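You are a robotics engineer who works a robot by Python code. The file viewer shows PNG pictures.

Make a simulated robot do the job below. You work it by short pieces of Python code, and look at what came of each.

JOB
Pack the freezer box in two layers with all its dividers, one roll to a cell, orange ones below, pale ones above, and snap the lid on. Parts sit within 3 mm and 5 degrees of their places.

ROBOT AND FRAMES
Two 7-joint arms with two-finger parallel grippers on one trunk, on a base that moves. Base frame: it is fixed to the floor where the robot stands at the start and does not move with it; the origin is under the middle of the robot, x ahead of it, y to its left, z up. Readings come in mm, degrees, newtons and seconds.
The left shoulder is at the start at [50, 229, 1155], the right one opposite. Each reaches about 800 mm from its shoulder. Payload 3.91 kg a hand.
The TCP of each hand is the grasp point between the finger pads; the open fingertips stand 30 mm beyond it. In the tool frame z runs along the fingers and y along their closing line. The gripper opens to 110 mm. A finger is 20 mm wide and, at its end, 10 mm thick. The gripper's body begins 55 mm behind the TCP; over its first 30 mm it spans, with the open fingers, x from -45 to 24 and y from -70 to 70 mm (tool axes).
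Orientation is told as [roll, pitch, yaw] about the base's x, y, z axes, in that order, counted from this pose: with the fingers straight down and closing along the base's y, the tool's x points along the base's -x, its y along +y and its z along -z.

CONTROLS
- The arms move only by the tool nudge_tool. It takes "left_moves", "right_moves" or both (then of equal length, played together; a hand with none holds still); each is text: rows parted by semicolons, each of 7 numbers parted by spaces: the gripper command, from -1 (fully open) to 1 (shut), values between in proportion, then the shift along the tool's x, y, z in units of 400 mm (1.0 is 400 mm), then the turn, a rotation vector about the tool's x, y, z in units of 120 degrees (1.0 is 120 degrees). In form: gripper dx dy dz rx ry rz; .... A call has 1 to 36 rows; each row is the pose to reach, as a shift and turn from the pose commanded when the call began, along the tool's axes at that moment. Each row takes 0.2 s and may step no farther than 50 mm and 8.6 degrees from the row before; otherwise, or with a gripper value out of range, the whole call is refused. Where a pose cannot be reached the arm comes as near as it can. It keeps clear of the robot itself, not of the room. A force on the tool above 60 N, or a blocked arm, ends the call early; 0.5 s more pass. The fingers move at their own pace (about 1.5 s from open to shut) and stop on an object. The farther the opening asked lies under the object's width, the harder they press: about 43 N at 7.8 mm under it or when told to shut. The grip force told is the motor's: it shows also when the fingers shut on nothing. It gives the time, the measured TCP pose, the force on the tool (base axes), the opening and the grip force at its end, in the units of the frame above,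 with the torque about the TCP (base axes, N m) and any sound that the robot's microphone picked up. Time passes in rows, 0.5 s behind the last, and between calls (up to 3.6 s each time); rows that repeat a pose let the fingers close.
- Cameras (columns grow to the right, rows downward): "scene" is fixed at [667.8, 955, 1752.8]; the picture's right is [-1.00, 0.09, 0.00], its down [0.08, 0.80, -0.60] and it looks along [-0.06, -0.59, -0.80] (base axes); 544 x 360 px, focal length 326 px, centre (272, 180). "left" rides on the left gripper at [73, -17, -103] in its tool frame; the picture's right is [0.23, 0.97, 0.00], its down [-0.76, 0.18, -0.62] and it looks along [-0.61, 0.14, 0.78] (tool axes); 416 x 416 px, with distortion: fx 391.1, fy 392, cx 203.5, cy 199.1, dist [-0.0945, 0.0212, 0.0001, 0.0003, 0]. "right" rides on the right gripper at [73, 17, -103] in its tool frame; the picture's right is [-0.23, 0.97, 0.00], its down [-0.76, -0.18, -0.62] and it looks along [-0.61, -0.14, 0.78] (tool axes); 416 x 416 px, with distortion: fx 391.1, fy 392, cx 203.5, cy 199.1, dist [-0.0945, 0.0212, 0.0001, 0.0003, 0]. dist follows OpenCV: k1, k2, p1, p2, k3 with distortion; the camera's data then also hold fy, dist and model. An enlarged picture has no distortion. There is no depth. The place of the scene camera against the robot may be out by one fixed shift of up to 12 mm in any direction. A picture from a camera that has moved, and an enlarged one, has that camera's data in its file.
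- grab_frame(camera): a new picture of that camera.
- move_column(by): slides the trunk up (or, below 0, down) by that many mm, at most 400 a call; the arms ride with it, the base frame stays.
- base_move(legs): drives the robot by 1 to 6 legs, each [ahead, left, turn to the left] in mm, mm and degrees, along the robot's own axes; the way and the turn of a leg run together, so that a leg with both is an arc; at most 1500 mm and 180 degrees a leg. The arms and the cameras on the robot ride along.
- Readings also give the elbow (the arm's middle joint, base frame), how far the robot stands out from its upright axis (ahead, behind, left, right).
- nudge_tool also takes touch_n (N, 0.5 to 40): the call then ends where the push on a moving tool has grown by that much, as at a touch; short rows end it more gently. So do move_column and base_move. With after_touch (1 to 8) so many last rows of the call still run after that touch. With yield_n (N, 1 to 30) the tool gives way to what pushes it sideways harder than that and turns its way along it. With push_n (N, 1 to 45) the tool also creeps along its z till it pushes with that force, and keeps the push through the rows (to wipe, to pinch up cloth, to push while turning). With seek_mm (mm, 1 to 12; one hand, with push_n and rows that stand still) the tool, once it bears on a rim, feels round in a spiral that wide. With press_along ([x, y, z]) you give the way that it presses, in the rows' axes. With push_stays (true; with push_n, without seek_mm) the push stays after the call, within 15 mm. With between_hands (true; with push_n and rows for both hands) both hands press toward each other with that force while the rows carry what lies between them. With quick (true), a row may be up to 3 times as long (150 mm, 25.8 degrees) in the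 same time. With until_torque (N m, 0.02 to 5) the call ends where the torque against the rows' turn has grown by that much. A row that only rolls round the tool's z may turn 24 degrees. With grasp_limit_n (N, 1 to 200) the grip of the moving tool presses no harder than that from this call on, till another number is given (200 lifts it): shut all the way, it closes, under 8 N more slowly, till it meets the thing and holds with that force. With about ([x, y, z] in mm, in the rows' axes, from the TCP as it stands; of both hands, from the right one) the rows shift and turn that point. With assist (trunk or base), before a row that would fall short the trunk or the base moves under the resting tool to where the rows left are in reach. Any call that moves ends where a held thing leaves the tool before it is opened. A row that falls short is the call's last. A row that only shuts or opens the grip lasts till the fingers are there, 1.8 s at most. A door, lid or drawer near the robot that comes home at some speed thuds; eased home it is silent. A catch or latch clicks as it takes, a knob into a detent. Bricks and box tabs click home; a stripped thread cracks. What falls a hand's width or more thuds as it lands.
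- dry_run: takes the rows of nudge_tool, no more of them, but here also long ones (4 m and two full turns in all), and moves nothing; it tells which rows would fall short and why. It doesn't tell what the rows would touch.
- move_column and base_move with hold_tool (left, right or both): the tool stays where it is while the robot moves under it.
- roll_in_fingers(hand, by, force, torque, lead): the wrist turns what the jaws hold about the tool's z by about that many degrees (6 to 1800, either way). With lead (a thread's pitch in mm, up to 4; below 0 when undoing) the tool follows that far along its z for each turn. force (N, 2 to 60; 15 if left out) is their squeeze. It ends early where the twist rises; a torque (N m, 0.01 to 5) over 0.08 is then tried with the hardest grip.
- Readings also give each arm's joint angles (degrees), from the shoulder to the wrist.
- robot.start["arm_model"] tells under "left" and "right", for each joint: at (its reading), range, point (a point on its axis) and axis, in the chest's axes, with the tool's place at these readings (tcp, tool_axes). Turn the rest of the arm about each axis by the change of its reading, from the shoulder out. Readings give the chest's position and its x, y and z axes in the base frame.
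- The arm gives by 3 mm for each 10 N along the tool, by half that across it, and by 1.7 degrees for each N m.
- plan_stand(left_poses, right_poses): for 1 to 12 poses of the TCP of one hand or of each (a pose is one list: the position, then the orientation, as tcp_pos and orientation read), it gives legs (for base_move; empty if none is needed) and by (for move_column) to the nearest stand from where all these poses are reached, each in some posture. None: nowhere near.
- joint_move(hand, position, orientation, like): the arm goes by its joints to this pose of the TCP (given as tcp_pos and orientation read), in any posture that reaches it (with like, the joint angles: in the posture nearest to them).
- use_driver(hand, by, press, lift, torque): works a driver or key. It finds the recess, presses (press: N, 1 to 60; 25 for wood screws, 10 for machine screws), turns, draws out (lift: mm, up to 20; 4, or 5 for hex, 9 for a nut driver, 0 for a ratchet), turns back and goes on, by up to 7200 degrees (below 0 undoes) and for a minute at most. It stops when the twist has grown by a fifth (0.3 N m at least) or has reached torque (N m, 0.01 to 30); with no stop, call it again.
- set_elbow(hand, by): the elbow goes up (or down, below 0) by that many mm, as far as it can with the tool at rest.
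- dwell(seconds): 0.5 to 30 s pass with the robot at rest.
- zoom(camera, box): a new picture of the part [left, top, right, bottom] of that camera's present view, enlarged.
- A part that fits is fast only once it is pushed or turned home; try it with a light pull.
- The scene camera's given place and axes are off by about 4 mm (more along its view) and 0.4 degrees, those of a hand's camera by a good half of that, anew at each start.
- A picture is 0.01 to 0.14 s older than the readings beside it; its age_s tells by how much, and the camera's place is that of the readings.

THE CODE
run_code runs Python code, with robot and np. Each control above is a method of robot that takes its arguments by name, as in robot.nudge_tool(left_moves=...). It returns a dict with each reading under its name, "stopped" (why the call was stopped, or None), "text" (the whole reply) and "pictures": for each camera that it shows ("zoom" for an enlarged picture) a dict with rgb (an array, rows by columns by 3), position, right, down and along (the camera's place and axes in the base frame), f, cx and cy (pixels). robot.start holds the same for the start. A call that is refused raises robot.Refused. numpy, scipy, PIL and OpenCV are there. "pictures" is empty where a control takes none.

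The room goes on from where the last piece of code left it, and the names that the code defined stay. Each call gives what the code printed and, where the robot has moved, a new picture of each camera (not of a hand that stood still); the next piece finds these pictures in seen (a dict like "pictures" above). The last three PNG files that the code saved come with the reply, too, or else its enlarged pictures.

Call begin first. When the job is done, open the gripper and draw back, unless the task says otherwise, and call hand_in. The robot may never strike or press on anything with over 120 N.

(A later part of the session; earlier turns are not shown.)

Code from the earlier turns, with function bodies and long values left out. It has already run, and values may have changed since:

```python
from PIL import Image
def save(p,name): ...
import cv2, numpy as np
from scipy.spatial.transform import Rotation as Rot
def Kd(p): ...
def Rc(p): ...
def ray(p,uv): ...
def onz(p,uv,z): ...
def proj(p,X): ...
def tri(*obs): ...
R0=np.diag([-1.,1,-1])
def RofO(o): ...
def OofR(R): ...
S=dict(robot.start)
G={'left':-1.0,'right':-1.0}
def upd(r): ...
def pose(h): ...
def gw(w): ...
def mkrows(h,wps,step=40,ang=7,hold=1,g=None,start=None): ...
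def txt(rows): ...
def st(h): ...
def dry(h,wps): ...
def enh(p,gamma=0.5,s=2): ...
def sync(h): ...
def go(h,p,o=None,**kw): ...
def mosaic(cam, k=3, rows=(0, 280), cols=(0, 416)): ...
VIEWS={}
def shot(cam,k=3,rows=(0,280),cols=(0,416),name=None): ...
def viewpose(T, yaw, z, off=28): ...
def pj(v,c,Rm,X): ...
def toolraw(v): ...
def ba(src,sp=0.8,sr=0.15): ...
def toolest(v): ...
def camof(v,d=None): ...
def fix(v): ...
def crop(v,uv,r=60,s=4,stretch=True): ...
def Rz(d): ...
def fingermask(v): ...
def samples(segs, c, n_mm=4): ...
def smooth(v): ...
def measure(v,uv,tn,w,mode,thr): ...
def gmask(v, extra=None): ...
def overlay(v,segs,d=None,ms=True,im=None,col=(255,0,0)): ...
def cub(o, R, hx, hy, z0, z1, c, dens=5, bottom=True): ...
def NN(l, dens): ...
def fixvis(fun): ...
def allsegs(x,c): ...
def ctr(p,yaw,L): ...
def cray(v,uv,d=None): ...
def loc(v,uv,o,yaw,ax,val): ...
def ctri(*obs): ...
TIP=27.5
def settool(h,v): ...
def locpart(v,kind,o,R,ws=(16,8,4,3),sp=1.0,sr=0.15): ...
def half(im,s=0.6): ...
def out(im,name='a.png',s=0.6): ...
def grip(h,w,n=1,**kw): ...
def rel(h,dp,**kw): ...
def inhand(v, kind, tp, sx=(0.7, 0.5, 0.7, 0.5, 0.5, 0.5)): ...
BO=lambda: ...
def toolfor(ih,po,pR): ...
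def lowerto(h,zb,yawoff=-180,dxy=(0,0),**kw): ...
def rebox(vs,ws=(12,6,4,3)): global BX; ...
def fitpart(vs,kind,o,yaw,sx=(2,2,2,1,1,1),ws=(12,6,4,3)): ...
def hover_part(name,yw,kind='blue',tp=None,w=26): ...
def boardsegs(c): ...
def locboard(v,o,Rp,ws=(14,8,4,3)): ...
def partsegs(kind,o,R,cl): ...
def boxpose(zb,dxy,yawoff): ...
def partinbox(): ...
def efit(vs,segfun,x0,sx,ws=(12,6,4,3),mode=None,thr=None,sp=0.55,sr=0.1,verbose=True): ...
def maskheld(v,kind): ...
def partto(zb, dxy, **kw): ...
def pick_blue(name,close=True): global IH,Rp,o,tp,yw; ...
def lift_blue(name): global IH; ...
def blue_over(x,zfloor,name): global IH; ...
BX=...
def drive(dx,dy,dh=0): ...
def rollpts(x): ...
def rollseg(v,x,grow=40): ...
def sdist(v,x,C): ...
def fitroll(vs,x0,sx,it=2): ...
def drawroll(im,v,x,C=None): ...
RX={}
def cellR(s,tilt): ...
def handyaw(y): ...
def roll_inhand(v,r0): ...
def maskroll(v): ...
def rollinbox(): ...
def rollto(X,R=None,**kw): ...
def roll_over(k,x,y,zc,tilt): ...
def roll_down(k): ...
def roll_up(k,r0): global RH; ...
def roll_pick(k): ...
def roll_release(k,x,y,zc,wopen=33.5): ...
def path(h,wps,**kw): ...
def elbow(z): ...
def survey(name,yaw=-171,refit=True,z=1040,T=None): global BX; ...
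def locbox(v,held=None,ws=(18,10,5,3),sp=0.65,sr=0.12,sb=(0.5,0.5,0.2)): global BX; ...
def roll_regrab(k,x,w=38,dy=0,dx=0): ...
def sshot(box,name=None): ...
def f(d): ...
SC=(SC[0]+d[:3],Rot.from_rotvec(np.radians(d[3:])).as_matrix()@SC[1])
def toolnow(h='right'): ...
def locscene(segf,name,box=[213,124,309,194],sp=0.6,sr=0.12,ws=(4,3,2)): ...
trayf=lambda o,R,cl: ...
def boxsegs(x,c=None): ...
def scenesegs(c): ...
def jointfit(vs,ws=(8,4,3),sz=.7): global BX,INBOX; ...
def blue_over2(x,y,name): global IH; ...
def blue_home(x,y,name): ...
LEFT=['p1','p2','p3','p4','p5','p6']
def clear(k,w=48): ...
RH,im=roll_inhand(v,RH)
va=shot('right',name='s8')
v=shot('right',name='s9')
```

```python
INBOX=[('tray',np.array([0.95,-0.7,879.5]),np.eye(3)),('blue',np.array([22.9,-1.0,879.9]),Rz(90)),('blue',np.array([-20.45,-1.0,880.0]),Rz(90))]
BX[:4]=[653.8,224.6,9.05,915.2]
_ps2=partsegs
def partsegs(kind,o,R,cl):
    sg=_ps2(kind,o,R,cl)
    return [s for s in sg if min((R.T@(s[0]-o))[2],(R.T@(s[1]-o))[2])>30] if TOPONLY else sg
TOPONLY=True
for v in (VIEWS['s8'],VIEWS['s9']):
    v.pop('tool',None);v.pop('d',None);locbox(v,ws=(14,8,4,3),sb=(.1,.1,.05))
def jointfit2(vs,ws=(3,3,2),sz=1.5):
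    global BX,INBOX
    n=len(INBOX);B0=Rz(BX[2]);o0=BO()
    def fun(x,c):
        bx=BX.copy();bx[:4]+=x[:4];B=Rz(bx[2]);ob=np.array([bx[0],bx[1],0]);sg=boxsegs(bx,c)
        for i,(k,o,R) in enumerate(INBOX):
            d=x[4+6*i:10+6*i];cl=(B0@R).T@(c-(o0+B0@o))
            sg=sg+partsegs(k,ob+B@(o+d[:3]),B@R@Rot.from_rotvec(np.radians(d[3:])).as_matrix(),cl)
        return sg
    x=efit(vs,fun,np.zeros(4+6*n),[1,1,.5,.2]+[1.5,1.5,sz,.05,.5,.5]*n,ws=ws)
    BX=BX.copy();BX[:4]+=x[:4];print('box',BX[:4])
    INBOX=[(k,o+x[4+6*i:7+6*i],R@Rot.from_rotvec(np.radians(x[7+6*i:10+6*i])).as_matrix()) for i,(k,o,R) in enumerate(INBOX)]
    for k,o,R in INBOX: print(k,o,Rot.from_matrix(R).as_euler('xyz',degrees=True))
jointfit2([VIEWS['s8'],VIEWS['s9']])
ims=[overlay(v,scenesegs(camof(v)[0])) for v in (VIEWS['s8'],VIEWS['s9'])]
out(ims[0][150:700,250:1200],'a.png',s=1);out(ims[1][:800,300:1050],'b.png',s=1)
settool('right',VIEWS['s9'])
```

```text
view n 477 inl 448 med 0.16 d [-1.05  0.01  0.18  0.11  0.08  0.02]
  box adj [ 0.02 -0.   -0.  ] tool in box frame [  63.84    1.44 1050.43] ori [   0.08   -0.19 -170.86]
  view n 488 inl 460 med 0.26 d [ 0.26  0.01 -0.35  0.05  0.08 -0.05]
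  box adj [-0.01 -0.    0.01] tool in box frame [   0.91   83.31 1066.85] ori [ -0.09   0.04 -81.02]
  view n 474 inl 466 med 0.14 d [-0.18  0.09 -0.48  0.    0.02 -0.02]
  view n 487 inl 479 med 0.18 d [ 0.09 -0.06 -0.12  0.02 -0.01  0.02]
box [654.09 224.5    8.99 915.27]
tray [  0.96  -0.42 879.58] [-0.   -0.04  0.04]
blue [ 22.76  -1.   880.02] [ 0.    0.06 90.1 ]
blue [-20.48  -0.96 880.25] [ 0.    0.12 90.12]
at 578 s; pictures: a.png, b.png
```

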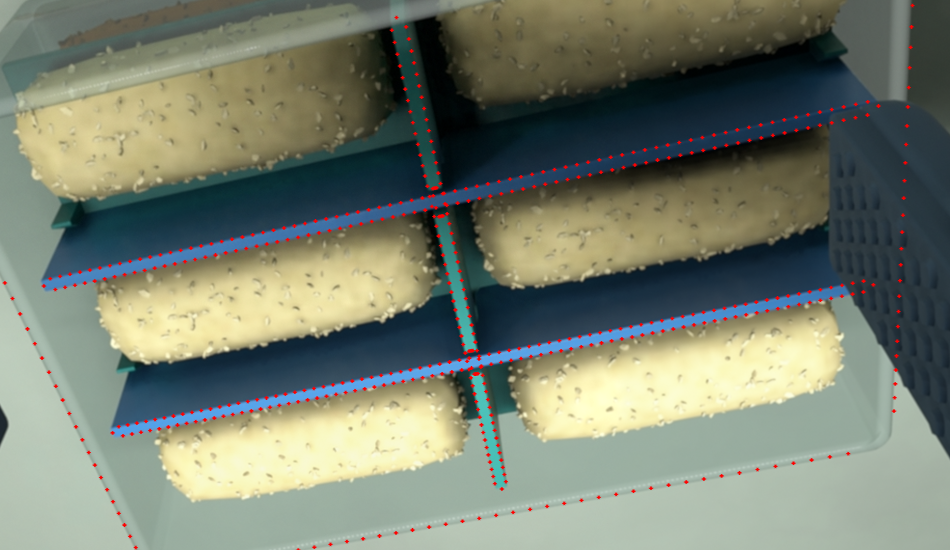

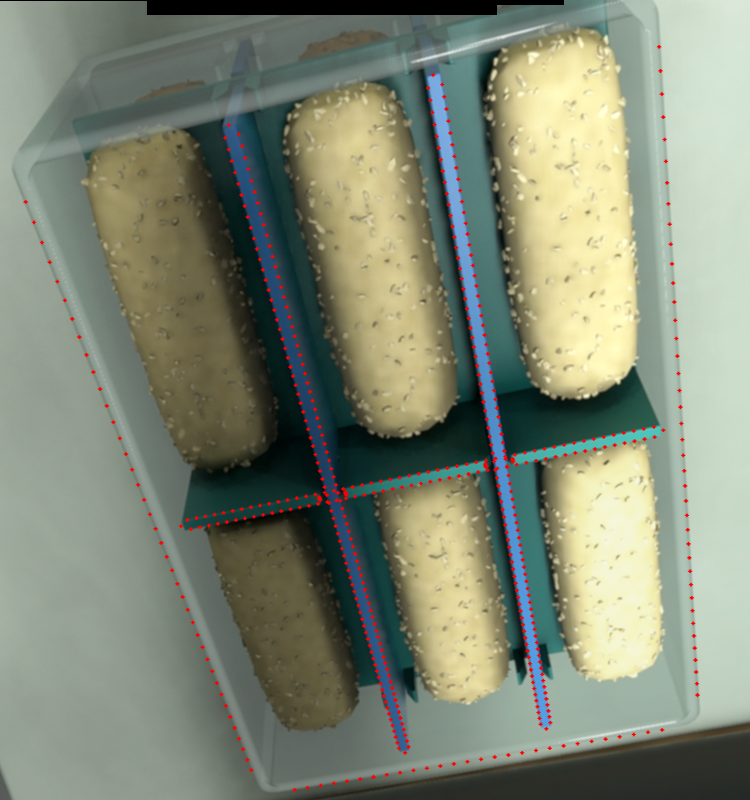

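```python
TOPONLY=False
go('right',viewpose((905,-95,865),-80,1060,27),(0,0,-80),hold=3,ang=8)
v1=shot('right',name='l0');print(S['right_joint angles'])
go('right',viewpose((905,-95,865),5,1040,29),(0,0,5),hold=3,ang=8)
v2=shot('right',name='l1');print(S['right_joint angles'])
out(v1['rgb'],'a.png',s=0.8);out(v2['rgb'],'b.png',s=0.8)
save(robot.zoom(camera='scene',box=[160,80,230,140])['pictures']['zoom'],'c.png')
```

```text
[581.4] right pos [ 888.9  -18.7 1057.7] ori [  0.1  -0.2 -80. ] F [0.5 0.  0.5] T [-0.02  0.01 -0.01] w 110.1 gf 0.1 stop: None
   err [-2.41 -1.34 -2.3 ] [-0.18 -0.13  0.  ] elbow [641.7, -179.4, 1186.1] chestz 1188.0
[83.7, 78.5, -70.0, 67.6, -96.6, 102.2, -63.2]
[584.3] right pos [ 822.6 -104.2 1039.9] ori [0.2 0.  4.9] F [ 0.6 -0.1  0.9] T [-0.01  0.01 -0.01] w 110.1 gf 0.1 stop: None
   err [-1.61 -2.13 -0.1 ] [ 0.2   0.02 -0.1 ] elbow [571.9, -270.0, 1199.7] chestz 1185.7
[76.5, 99.8, -71.2, 88.0, -87.8, 95.6, -147.6]
at 584 s; pictures: scene, right, a.png, b.png, c.png
```

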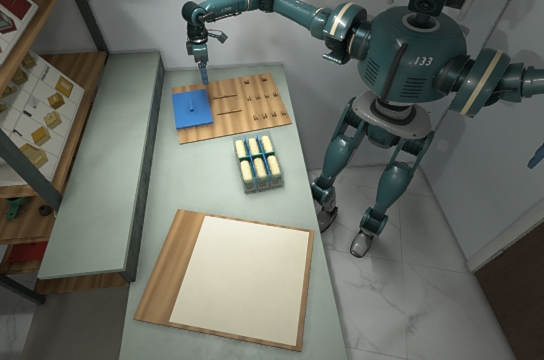

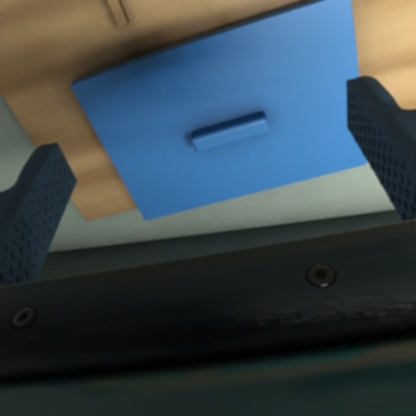

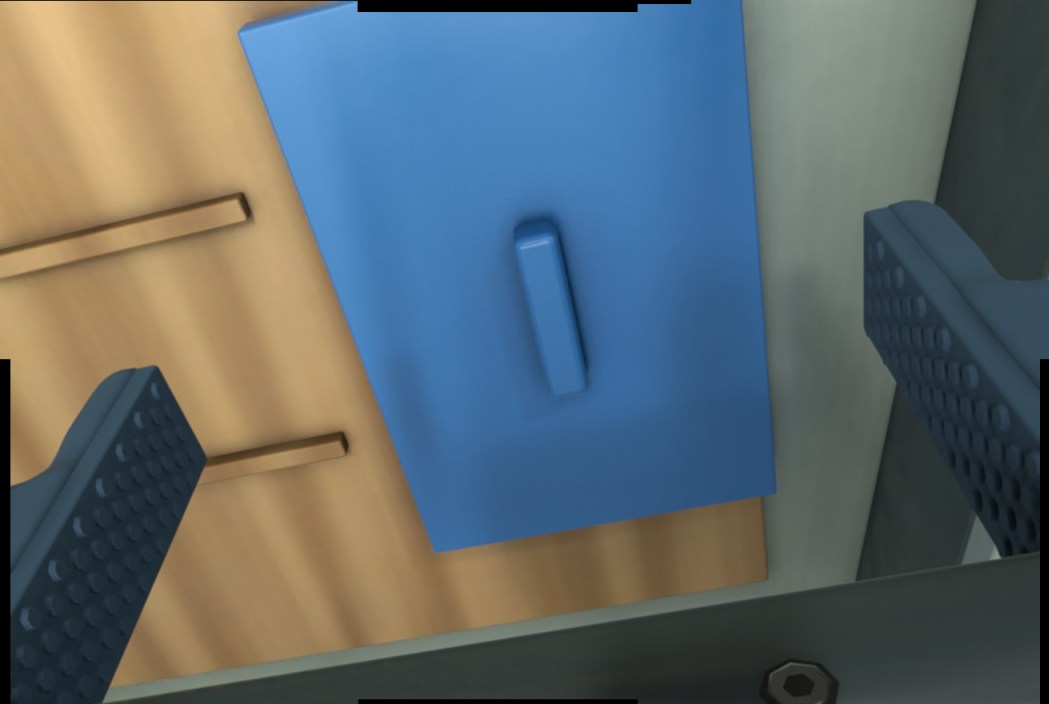

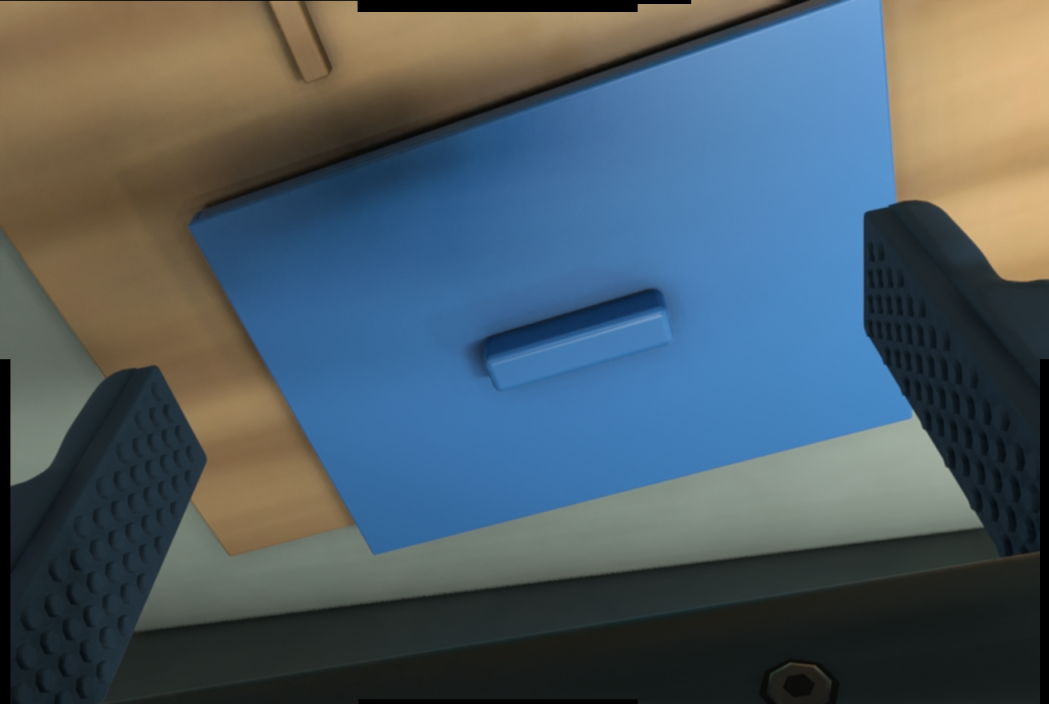

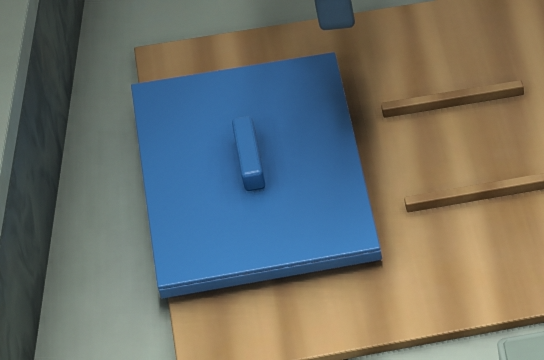

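```python
s=1/.8
A,e=ctri((v1,(436*s,552*s)),(v2,(190*s,224*s)));print(A,e)
B,e=ctri((v1,(776*s,493*s)),(v2,(374*s,555*s)));print(B,e)
C=onz(fix(v1),(239*s,34*s),A[2]);print(C,np.linalg.norm(B-A),np.linalg.norm(C-A))
ctr_=(B+C)/2;yl=np.degrees(np.arctan2(*(B-A)[[1,0]]));print(ctr_,yl)
H1,e=ctri((v1,(571*s,394*s)),(v2,(495*s,378*s)));print('handle -y top',H1,e)
H2,e=ctri((v1,(535*s,246*s)),(v2,(669*s,327*s)));print('handle +y top',H2,e)
def lidsegs(o,R,cl,a,b,far=True):
    T=lambda *p:o+R@np.array(p,float);sg=[]
    for s_ in(1,-1):
        if s_*cl[0]<a or not far: sg.append((T(s_*a,-b+2,0),T(s_*a,b-2,0),0,50))
        if s_*cl[1]<b or not far: sg.append((T(-a+2,s_*b,0),T(a-2,s_*b,0),0,36))
    return sg
def lf(x,c):
    R=Rz(x[2])@Rot.from_rotvec(np.radians([x[6],x[7],0])).as_matrix()
    return lidsegs(np.array([x[0],x[1],x[3]]),R,Rz(yl).T@(c-ctr_),x[4],x[5],False)
XL=efit([v1,v2,VIEWS['d2'],VIEWS['d3']],lf,[ctr_[0],ctr_[1],yl,A[2],np.linalg.norm(B-A)/2,np.linalg.norm(C-A)/2,0,0],[2,2,1,2,2,2,.3,.3],ws=(6,4,3));print(XL)
Image.fromarray(np.hstack([crop(VIEWS['d3'],(700,610),50,5),crop(v2,(262,270),50,5)])).save('a.png')
z=robot.zoom(camera='scene',box=[170,112,222,136])['pictures']['zoom'];out(cv2.resize(z['rgb'],None,fx=1.6,fy=1.6,interpolation=cv2.INTER_CUBIC),'b.png',s=1)
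```

```text
[ 847.48 -206.08  861.8 ] [0.38 0.38]
[ 987.7  -181.18  863.31] [0.03 0.03]
[811.65  -2.83 861.8 ] 142.42871100102334 206.37798330479143
[899.68 -92.01 862.55] 10.067173934407956
handle -y top [ 905.22 -119.55  879.32] [0.42 0.42]
handle +y top [894.44 -63.37 880.85] [0.86 0.86]
  view n 133 inl 132 med 0.07 d [ 0.24  0.25  0.16 -0.03 -0.02  0.01]
  view n 144 inl 144 med 0.1 d [ 0.54  0.03 -0.32  0.03 -0.06 -0.03]
  view n 45 inl 45 med 0.1 d [-0.87 -0.28 -0.04 -0.05  0.11  0.01]
  view n 48 inl 48 med 0.05 d [ 0.07 -0.05  0.06  0.01 -0.01 -0.03]
[899.97 -91.4    9.91 863.59  71.35 103.75   0.14   0.05]
at 584 s; pictures: a.png, b.png
```

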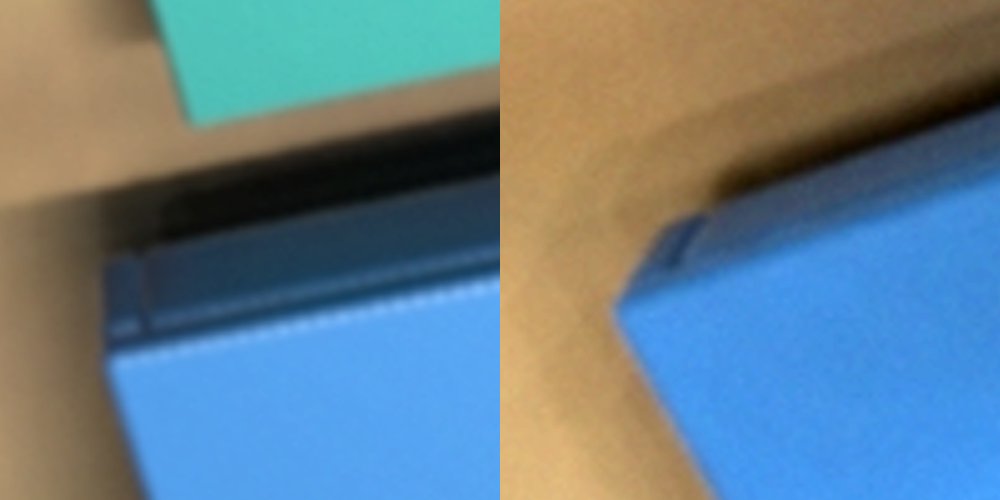

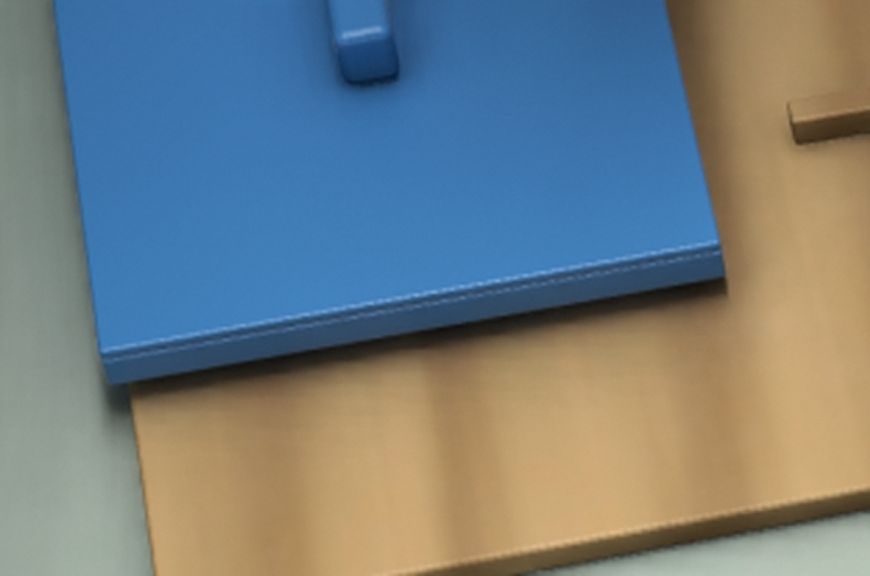

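```python
LA,LB=XL[4],XL[5];lo=np.array([XL[0],XL[1],XL[3]]);yw=XL[2]-90;Rp=Rz(yw)
lidf=lambda o,R,cl:lidsegs(o,R,cl,LB,LA,False)   # part x along the long side
def loclid(v):
    cl=Rp.T@(camof(v)[0]-lo);sg=lidf(lo,Rp,cl)
    efit([v],lambda x,c:sg,[0],[1],ws=(16,8,4,3),sp=.8,sr=.12)
    T=settool('right',v);tp=Rp.T@(T[0]-lo);print('  tool in lid frame',tp,OofR(T[1]));return overlay(v,sg),tp
settool('right',v2)
TPL=np.array([1.5,0.4,TIP+4.5])
go('right',lo+Rp@(TPL+[0,0,100]),(0,0,yw),w=36,hold=0,ang=8,quiet=True)
go('right',lo+Rp@(TPL+[0,0,50]),(0,0,yw),step=15,hold=2)
v=shot('right',name='l2');im1,tp=loclid(v)
go('right',lo+Rp@(TPL+[0,0,35]),None,step=5,hold=0,quiet=True,alpha=0)
go('right',lo+Rp@TPL,None,step=6,hold=2,touch_n=4,alpha=0)
v=shot('right',name='l3');im,tp=loclid(v);out(np.vstack([im1,im]),s=0.5)
```

```text
[588.8] right pos [900.5 -92.  944.4] ori [ -0.1   0.1 -80.1] F [0.  0.5 0.4] T [0.01 0.02 0.01] w 47.1 gf 0.1 stop: None
   err [-0.12  0.81 -1.19] [ 0.08  0.12 -0.01] elbow [624.8, -207.0, 1169.9] chestz 1185.7
  view n 60 inl 60 med 0.16 d [ 0.68 -0.74 -0.89 -0.07 -0.01 -0.01]
  tool in lid frame [ 1.07  0.74 80.56] [ -0.14   0.04 -80.04]
[592.4] right pos [900.7 -91.7 896.2] ori [ -0.2   0.1 -80.1] F [-0.4 -0.2  0.1] T [-0.01 -0.04 -0.02] w 35.6 gf 0.1 stop: None
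   err [0.08 1.11 0.61] [ 0.05  0.07 -0.06] elbow [627.7, -198.9, 1157.4] chestz 1185.7
  view n 17 inl 17 med 0.06 d [ 0.56  0.1  -0.75 -0.01 -0.02 -0.  ]
  tool in lid frame [ 0.17  1.77 31.99] [ -0.17   0.12 -80.08]
at 592 s; pictures: scene, right, a.png
```

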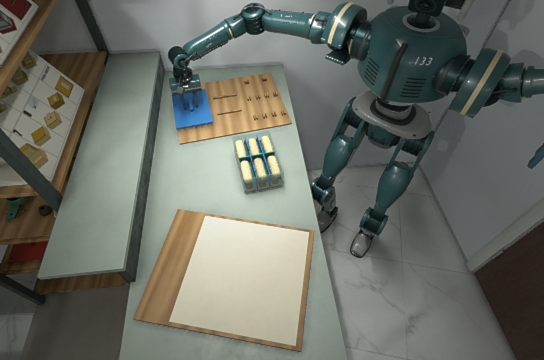

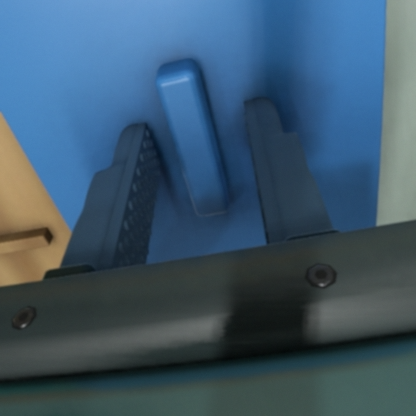

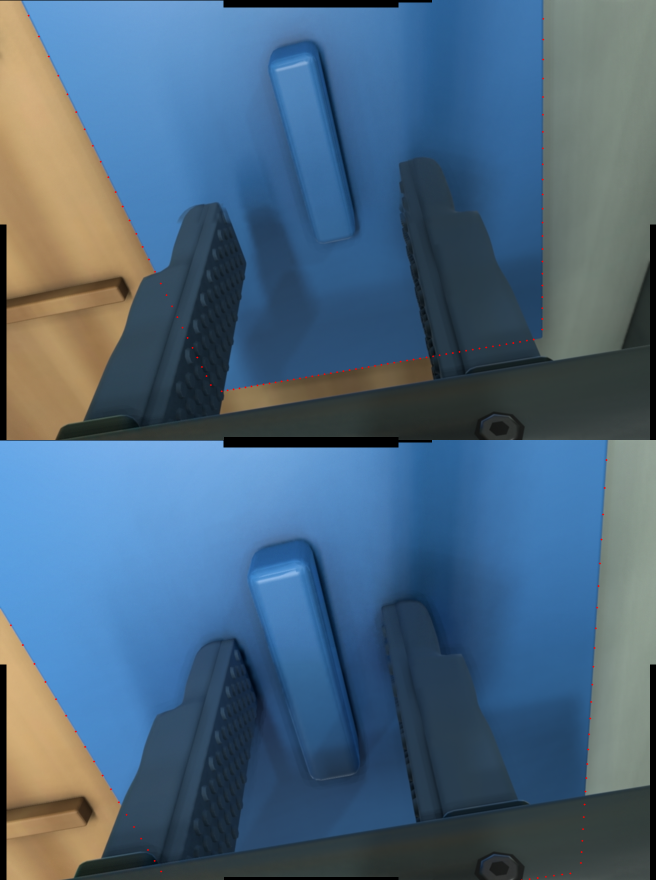

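```python
for n,(a,b) in {'l2':((676,482),(586,84)),'l3':((668,676),(566,204))}.items():
    print(n,loc(VIEWS[n],a,lo,yw,2,17.),loc(VIEWS[n],b,lo,yw,2,1.))
grip('right',0,n=1,grasp_limit_n=200);grip('right',0,n=3)
rel('right',(0,0,20),step=4,touch_n=10,alpha=0)
assert not S['stopped']
rel('right',(0,0,90),step=15,hold=3)
v=shot('right',name='l4');gmask(v);fix(v)
def inhand2(v,segf,tp,sx):
    p,R=v.get('tool') or toolest(v);c=camof(v)[0]
    def P(x):
        Rp=R0.T@Rot.from_rotvec(np.radians(x[3:])).as_matrix();return -Rp@np.array(x[:3]),Rp
    o0,Rp0=P(np.r_[tp,0,0,0]);cl=(R@Rp0).T@(c-(p+R@o0))
    fun=lambda x,c:segf(p+R@P(x)[0],R@P(x)[1],cl)
    x=efit([v],fun,np.r_[tp,0,0,0],sx,ws=(12,6,3),sp=1e-3,sr=1e-3);print('  in hand: tcp in part',x[:3],'rot',x[3:])
    return P(x),fun(x,c)
IH,sg=inhand2(v,lidf,[0.6,0.5,32.0],(.3,.5,.4,.3,.15,.4));out(overlay(v,sg),s=0.6)
save(robot.zoom(camera='scene',box=[150,55,255,135])['pictures']['zoom'],'b.png')
```

```text
l2 [28.99  0.8  17.  ] [-30.08   0.36   1.  ]
l3 [27.85 -0.3  17.  ] [-30.22   0.79   1.  ]
[593.1] right pos [900.6 -91.6 896.2] ori [ -0.2   0.1 -80.1] F [0.6 0.6 0.1] T [-0.02  0.02  0.  ] w 13.0 gf 42.8 stop: None
[593.8] right pos [900.7 -91.6 896.2] ori [ -0.2   0.1 -80.1] F [-0.4 -1.3 -1. ] T [ 0.   -0.02  0.  ] w 13.0 gf 43.3 stop: None
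[595.2] right pos [900.9 -91.4 917.4] ori [ -0.1   0.1 -80.1] F [ 0.6  0.  -0.3] T [0.   0.   0.02] w 13.0 gf 42.6 stop: None
   err [-0.85 -0.14  1.82] [-0.   -0.07 -0.02] elbow [624.9, -202.6, 1164.3] chestz 1185.7
[597.1] right pos [ 900.5  -92.  1006.2] ori [ -0.2   0.1 -80.1] F [-0.5  0.6 -0.5] T [-0.03 -0.02  0.01] w 13.0 gf 42.9 stop: None
   err [-1.25 -0.74  0.62] [-0.02  0.03 -0.02] elbow [625.7, -209.6, 1178.8] chestz 1185.7
  view n 24 inl 24 med 0.05 d [-0. -0. -0. -0.  0. -0.]
  in hand: tcp in part [ 0.6   0.35 31.99] rot [ 0.06 -0.    0.06]
at 597 s; pictures: scene, right, a.png, b.png
```

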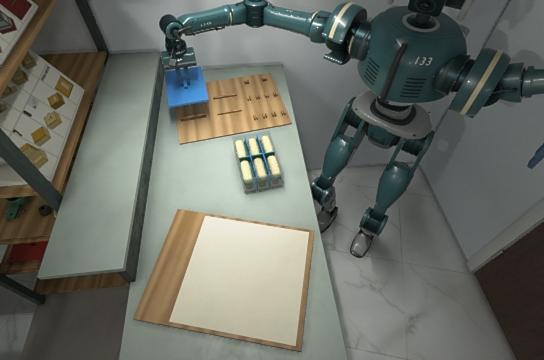

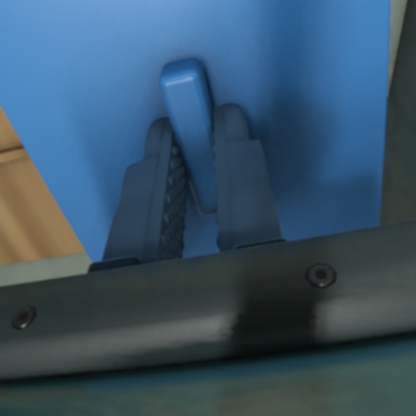

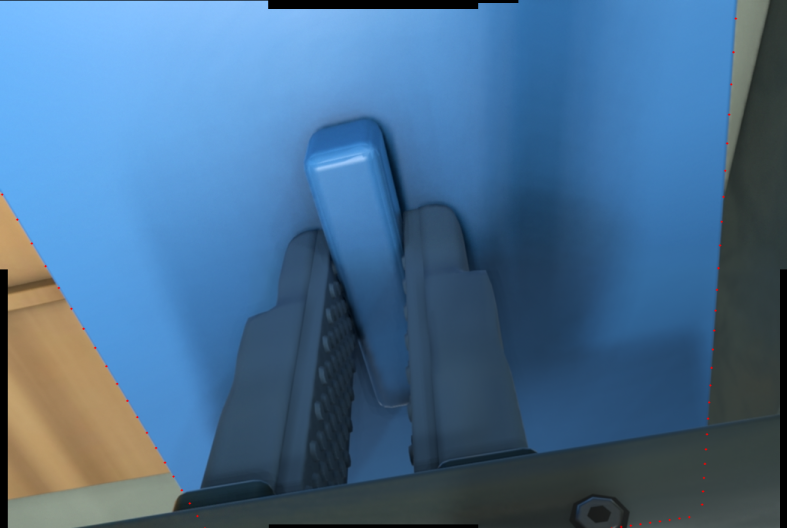

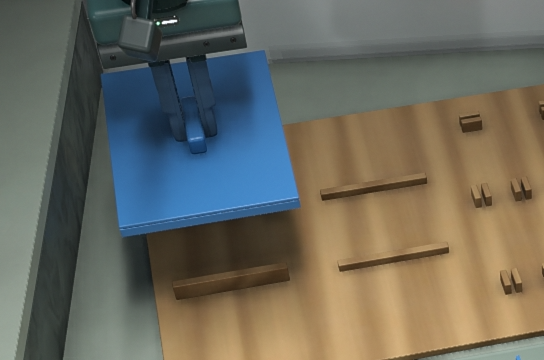

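```python
IH=(-IH[1]@np.array([0.75,0.35,32.0]),IH[1])
TOPONLY=True
vs=sshot([213,127,309,197],'sc5');sg=scenesegs(SC[0])
efit([vs],lambda x,c:sg,[0],[1],ws=(3,2,2),sp=1,sr=.02);d=vs['d']
SC=(SC[0]+d[:3],Rot.from_rotvec(np.radians(d[3:])).as_matrix()@SC[1])
p,R=boxpose(917+75,(0,0),-90)
path('right',[((800,50,1030),None),(p,R)],step=25,hold=0)
p,R=boxpose(944,(0,0),-90);go('right',p,R,step=8,hold=3,touch_n=4)
def lidsc(o,R,cl):
    T=lambda *p:o+R@np.array(p,float)
    return [(T(-LB+2,s*LA,0),T(LB-2,s*LA,0),0,50) for s in(1,-1)]+[(T(LB,-LA+2,0),T(LB,LA-2,0),0,36)]
locscene(lidsc,'sc6',box=[210,120,310,194])
```

```text
view n 454 inl 453 med 0.19 d [ 0.57 -0.44 -0.1  -0.   -0.    0.01]
[601.2] right pos [ 651.7  223.2 1024.6] ori [  0.1  -0.2 -81.1] F [-0.6  0.3 -1. ] T [-0.02  0.03 -0.02] w 13.0 gf 42.6 stop: None
   err [-2.86 -0.61  0.6 ] [-0.17 -0.19 -0.03] elbow [672.0, -72.0, 1157.7] chestz 1183.1
[603.9] right pos [654.3 223.2 975.2] ori [  0.1  -0.1 -81. ] F [ 0.6  0.1 -1.7] T [0.01 0.   0.01] w 13.0 gf 42.8 stop: None
   err [-0.26 -0.61 -0.8 ] [-0.08 -0.18  0.07] elbow [667.1, -77.3, 1140.3] chestz 1183.1
  view n 105 inl 87 med 0.17 d [-0.  0. -0.  0.  0. -0.]
 by readings:  PART in box [ -0.12   0.29 942.56] rpy [  0.13  -0.11 -89.97]
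 with scene:  PART in box [  0.06   0.   942.84] rpy [  0.15  -0.14 -89.98]
at 604 s; pictures: scene, right, c.png
```

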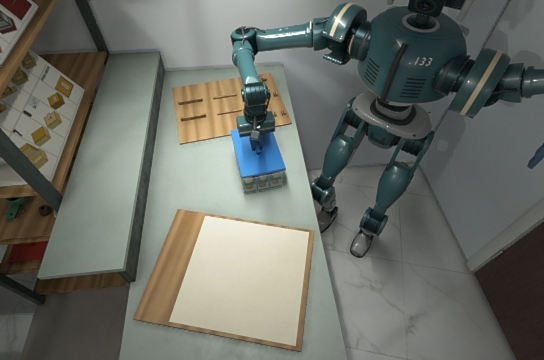

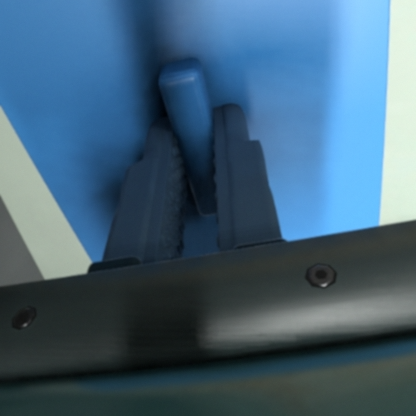

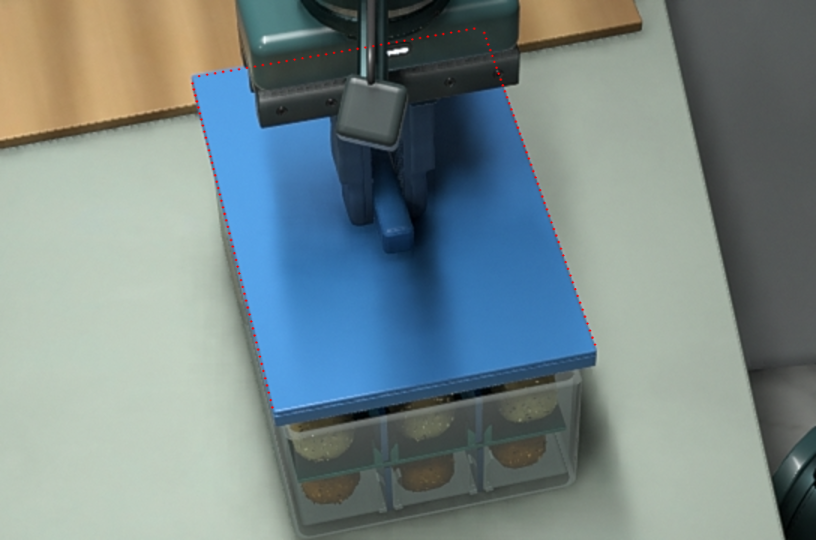

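```python
partto(934,(0,0),step=1.5,hold=0,touch_n=4)
if not S['stopped']: r=partto(915,(0,0),step=1.0,hold=2,touch_n=6)
print(S['text'])
locscene(lidsc,'sc7',box=[210,120,310,194])
```

```text
[605.4] right pos [653.2 223.7 965.6] ori [  0.1  -0.1 -81. ] F [ 1.1 -0.4 -0.9] T [0.01 0.   0.01] w 13.0 gf 43.0 stop: None
   err [-1.26 -0.17 -0.4 ] [ 0.04 -0.01  0.05] elbow [667.5, -76.2, 1141.8] chestz 1183.1
[609.5] right pos [653.  222.6 952.2] ori [  0.   0. -81.] F [ 0.7 -1.   0.6] T [ 0.03  0.12 -0.08] w 13.0 gf 42.6 stop: stopped in row 18 (right hand): the force on the tool changed by as much as was asked; the commanded pose now lies on the row's line, as far along as the tool got
   err [-1.46 -1.27  5.2 ] [0.12 0.11 0.05] elbow [667.4, -77.1, 1134.2] chestz 1183.0
['heard: snap']
time: 609.5
left_tcp_pos: [50.7, 609.7, 1253.0]
left_orientation: [0.0, 0.0, 48.6]
left_force: [0.5, 0.4, -0.5]
left_wrist_torque: [0.0, 0.03, 0.0]
left_width: 110.2
left_grip_force: 0.1
left_joint angles: [5.3, 119.6, 18.1, 96.9, 123.8, -107.1, 15.6]
left_elbow: [-176.1, 442.8, 1343.8]
right_tcp_pos: [653.0, 222.6, 952.2]
right_orientation: [0.0, 0.0, -81.0]
right_force: [0.7, -1.0, 0.6]
right_wrist_torque: [0.03, 0.12, -0.08]
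right_width: 13.0
right_grip_force: 42.6
right_joint angles: [72.0, 58.1, -75.0, 107.2, -99.1, 92.3, -2.6]
right_elbow: [667.4, -77.1, 1134.2]
right joints allow a turn about the tool's z of: [170.0, -170.0]
trunk travel left (down, up): [-404.0, 99.0]
robot x, y, heading: [160.9, 71.3, 48.6]
stands out: [525.0, 295.0, 564.0, 549.0]
chest position: [158.3, 72.2, 1183.0]
chest axes: [[0.661, 0.7504, 0.0001], [-0.7504, 0.661, -0.0001], [-0.0001, -0.0001, 1.0]]
heard: snap
stopped in row 18 (right hand): the force on the tool changed by as much as was asked; the commanded pose now lies on the row's line, as far along as the tool got
  view n 118 inl 104 med 0.2 d [-0.  0. -0.  0.  0. -0.]
 by readings:  PART in box [ -0.85  -0.22 920.39] rpy [ -0.06   0.03 -89.93]
 with scene:  PART in box [  0.26  -0.62 920.68] rpy [ -0.05  -0.01 -89.93]
at 610 s; pictures: scene, right, c.png
```

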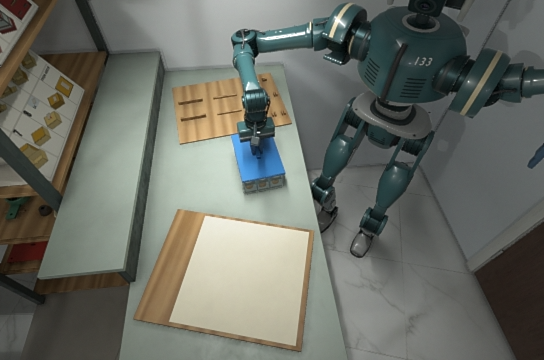

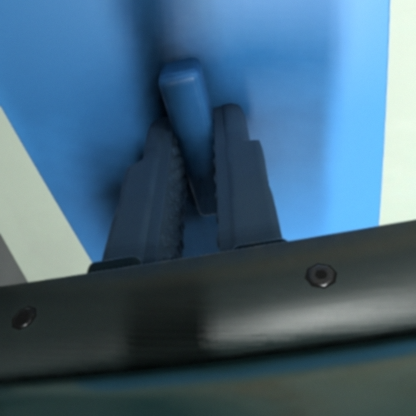

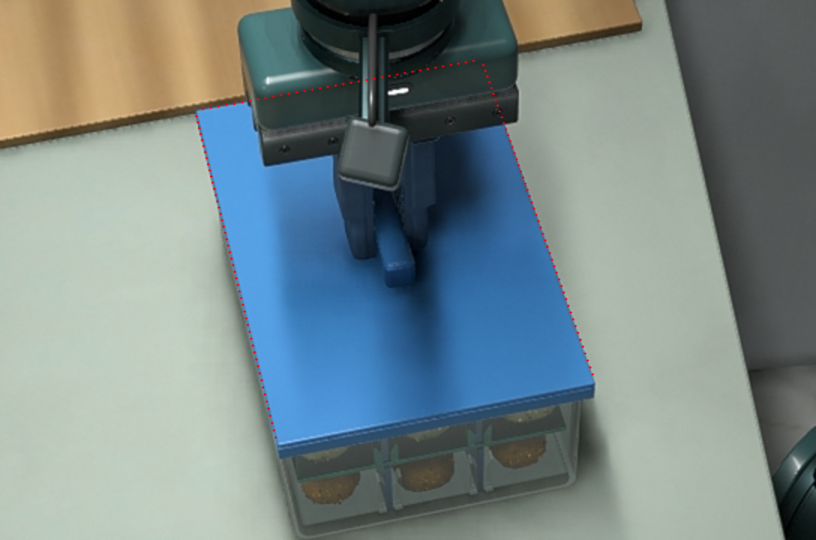

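```python
r=upd(robot.nudge_tool(right_moves=txt([[1,0,0,0,0,0,0]]*14),push_n=22));st('right');print([l for l in r['text'].split('\n') if 'heard' in l or 'push' in l or 'mean' in l])
sync('right')
r=upd(robot.dwell(seconds=1));print(r['right_mean force'],r['right_tcp_pos'])
```

```text
[612.5] right pos [653.  222.6 952.1] ori [  0.1   0.  -81. ] F [-1.7 -3.3 20.2] T [-0.21  0.16 -0.04] w 13.0 gf 42.7 stop: None
['left_mean force: [0.06, -0.02, -0.07]', 'right_mean force: [-2.21, -3.08, 19.47]']
[-2.17, -3.25, 19.83] [653.0, 222.6, 952.1]
at 614 s; pictures: scene
```

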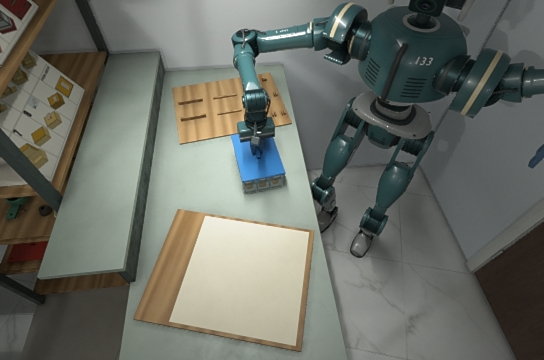

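```python
def up_tool(mm,n=4):
    r=upd(robot.nudge_tool(right_moves=txt([[G['right'],0,0,-mm/400,0,0,0]]*n)))
    print(mm,r['right_tcp_pos'],r.get('right_mean force'),r['stopped'],[l for l in r['text'].split('\n') if 'heard' in l]);return r.get('right_mean force',r['right_force'])[2]
fz=up_tool(4);tot=4
while fz>-2.8 and tot<10:
    s_=1.0 if fz>2 else 0.5
    fz=up_tool(s_);tot+=s_
```

```text
4 [653.0, 222.6, 952.2] [-2.2, -2.23, 11.37] None []
1.0 [653.0, 222.6, 952.2] [-0.28, -1.27, 9.83] None []
1.0 [653.0, 222.6, 952.2] [0.01, -1.78, 10.24] None []
1.0 [653.0, 222.6, 952.2] [-1.5, -1.18, 6.22] None []
1.0 [653.0, 222.6, 952.2] [-0.17, -0.86, 5.72] None []
1.0 [653.0, 222.6, 952.2] [-1.74, -0.23, 2.41] None []
1.0 [653.0, 222.7, 952.2] [-0.76, 0.16, -0.11] None []
at 620 s; pictures: scene
```

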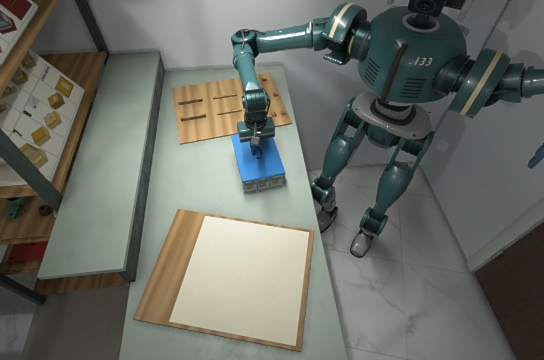

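```python
tot=0
while fz>-2.8 and tot<3.5:
    fz=up_tool(0.5,n=5);tot+=0.5
```

```text
0.5 [653.0, 222.7, 952.2] [-2.57, 0.13, -2.55] None []
0.5 [653.0, 222.7, 952.2] [-2.58, -0.15, -2.42] None []
0.5 [653.1, 222.7, 952.2] [-2.79, 0.21, -2.16] None []
0.5 [653.1, 222.7, 952.2] [-1.21, 0.22, -7.53] None []
at 624 s; pictures: scene
```

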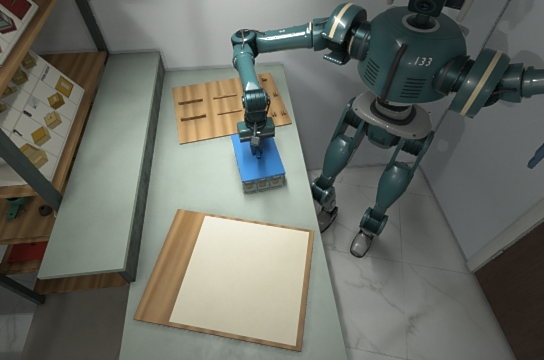

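```python
fz=up_tool(-3.0,n=5)
grip('right',50,n=4);sync('right')
rel('right',(0,0,40),step=10,hold=0);rel('right',(0,0,50),hold=0,quiet=True)
go('right',viewpose(BO()+[0,0,900],-171,1080,31),(0,0,-171),w=110,hold=3,ang=8,quiet=True)
va=shot('right',name='f0')
go('right',viewpose(BO()+[0,20,900],-81,1095,33),(0,0,-81),hold=3,ang=8,quiet=True)
vb=shot('right',name='f1')
def lf2(x,c):
    R=Rz(x[2])@Rot.from_rotvec(np.radians([x[4],x[5],0])).as_matrix()
    return lidsegs(np.array([x[0],x[1],x[3]]),R,Rz(BX[2]).T@(c-BO()),LA,LB,False)
x=efit([va,vb],lf2,[BX[0],BX[1],BX[2],920.4,0,0],[2,2,1,2,1,1],ws=(10,5,3));print('lid',x,'box',BX[:3])
out(np.vstack([va['rgb'],vb['rgb']]),s=0.5)
```

```text
-3.0 [653.1, 222.7, 952.2] [-3.98, -3.47, -2.24] None []
[627.5] right pos [653.1 222.7 952.1] ori [  0.   -0.1 -81. ] F [ 0.1  0.4 -0.4] T [-0.01 -0.02 -0.01] w 50.2 gf 0.1 stop: None
[628.7] right pos [655.6 223.5 992. ] ori [  0.1   0.  -81.1] F [ 0.3  0.7 -0.6] T [-0.04  0.01  0.  ] w 50.2 gf 0.0 stop: None
   err [ 2.5  0.8 -0.1] [ 0.11 -0.08 -0.1 ] elbow [670.2, -76.0, 1144.8] chestz 1182.3
  view n 138 inl 129 med 0.1 d [ 0.27 -0.41  0.54  0.    0.01  0.06]
  view n 110 inl 103 med 0.15 d [-0.24  0.44 -0.44  0.03  0.02 -0.05]
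lid [653.7  224.16   8.92 919.15   0.02  -0.27] box [654.09 224.5    8.99]
at 636 s; pictures: scene, right, a.png
```

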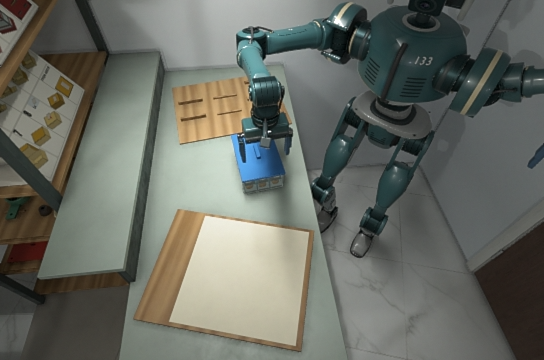

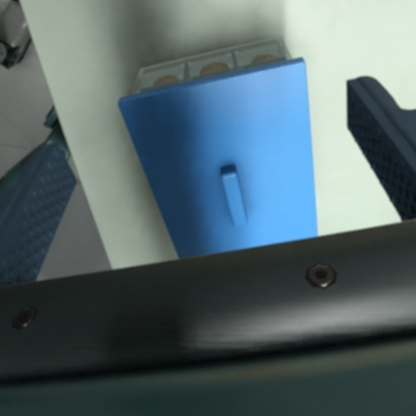

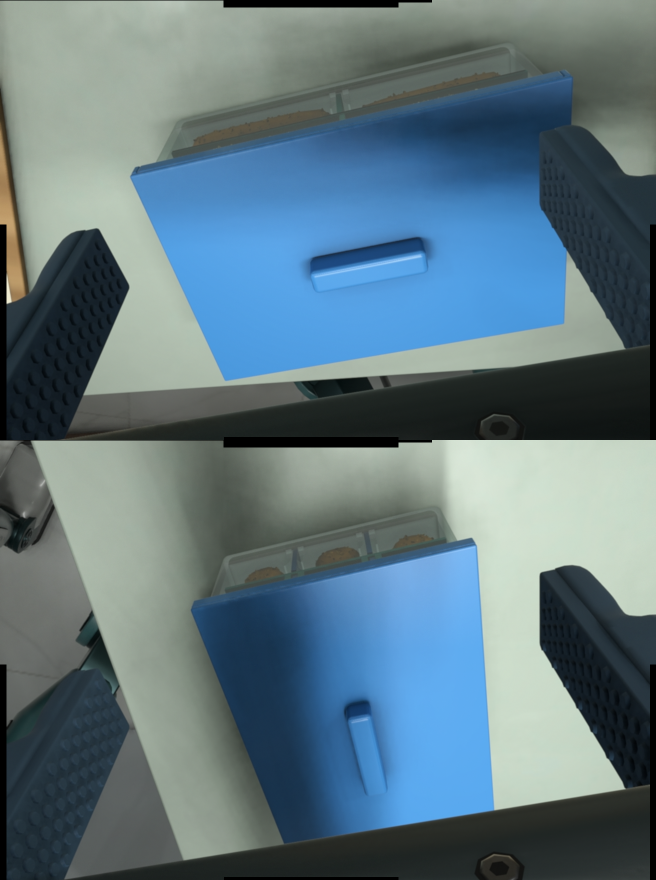

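```python
go('right',(480,400,1160),(0,0,-30),hold=2,ang=8)
save(robot.zoom(camera='scene',box=[213,125,309,197])['pictures']['zoom'],'a.png')
```

```text
[637.7] right pos [ 480.9  399.1 1158.2] ori [ -0.1   0.1 -29.8] F [-0.2  0.7 -1.1] T [-0.03  0.03  0.  ] w 109.9 gf 0.1 stop: None
   err [ 0.9 -0.9 -1.8] [-0.04  0.14  0.2 ] elbow [600.8, 131.9, 1282.6] chestz 1183.4
at 638 s; pictures: scene, right, a.png
```

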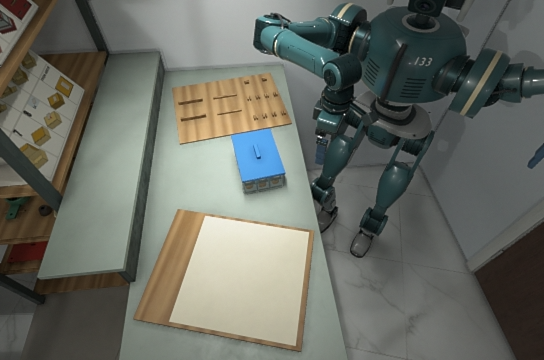

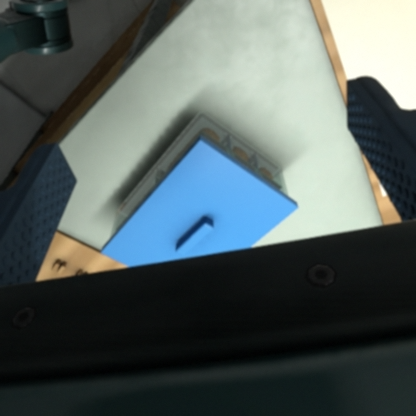

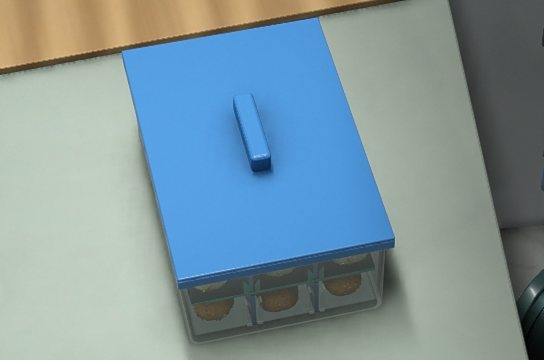

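Request:
hand_in()

```text
Handed in.
```

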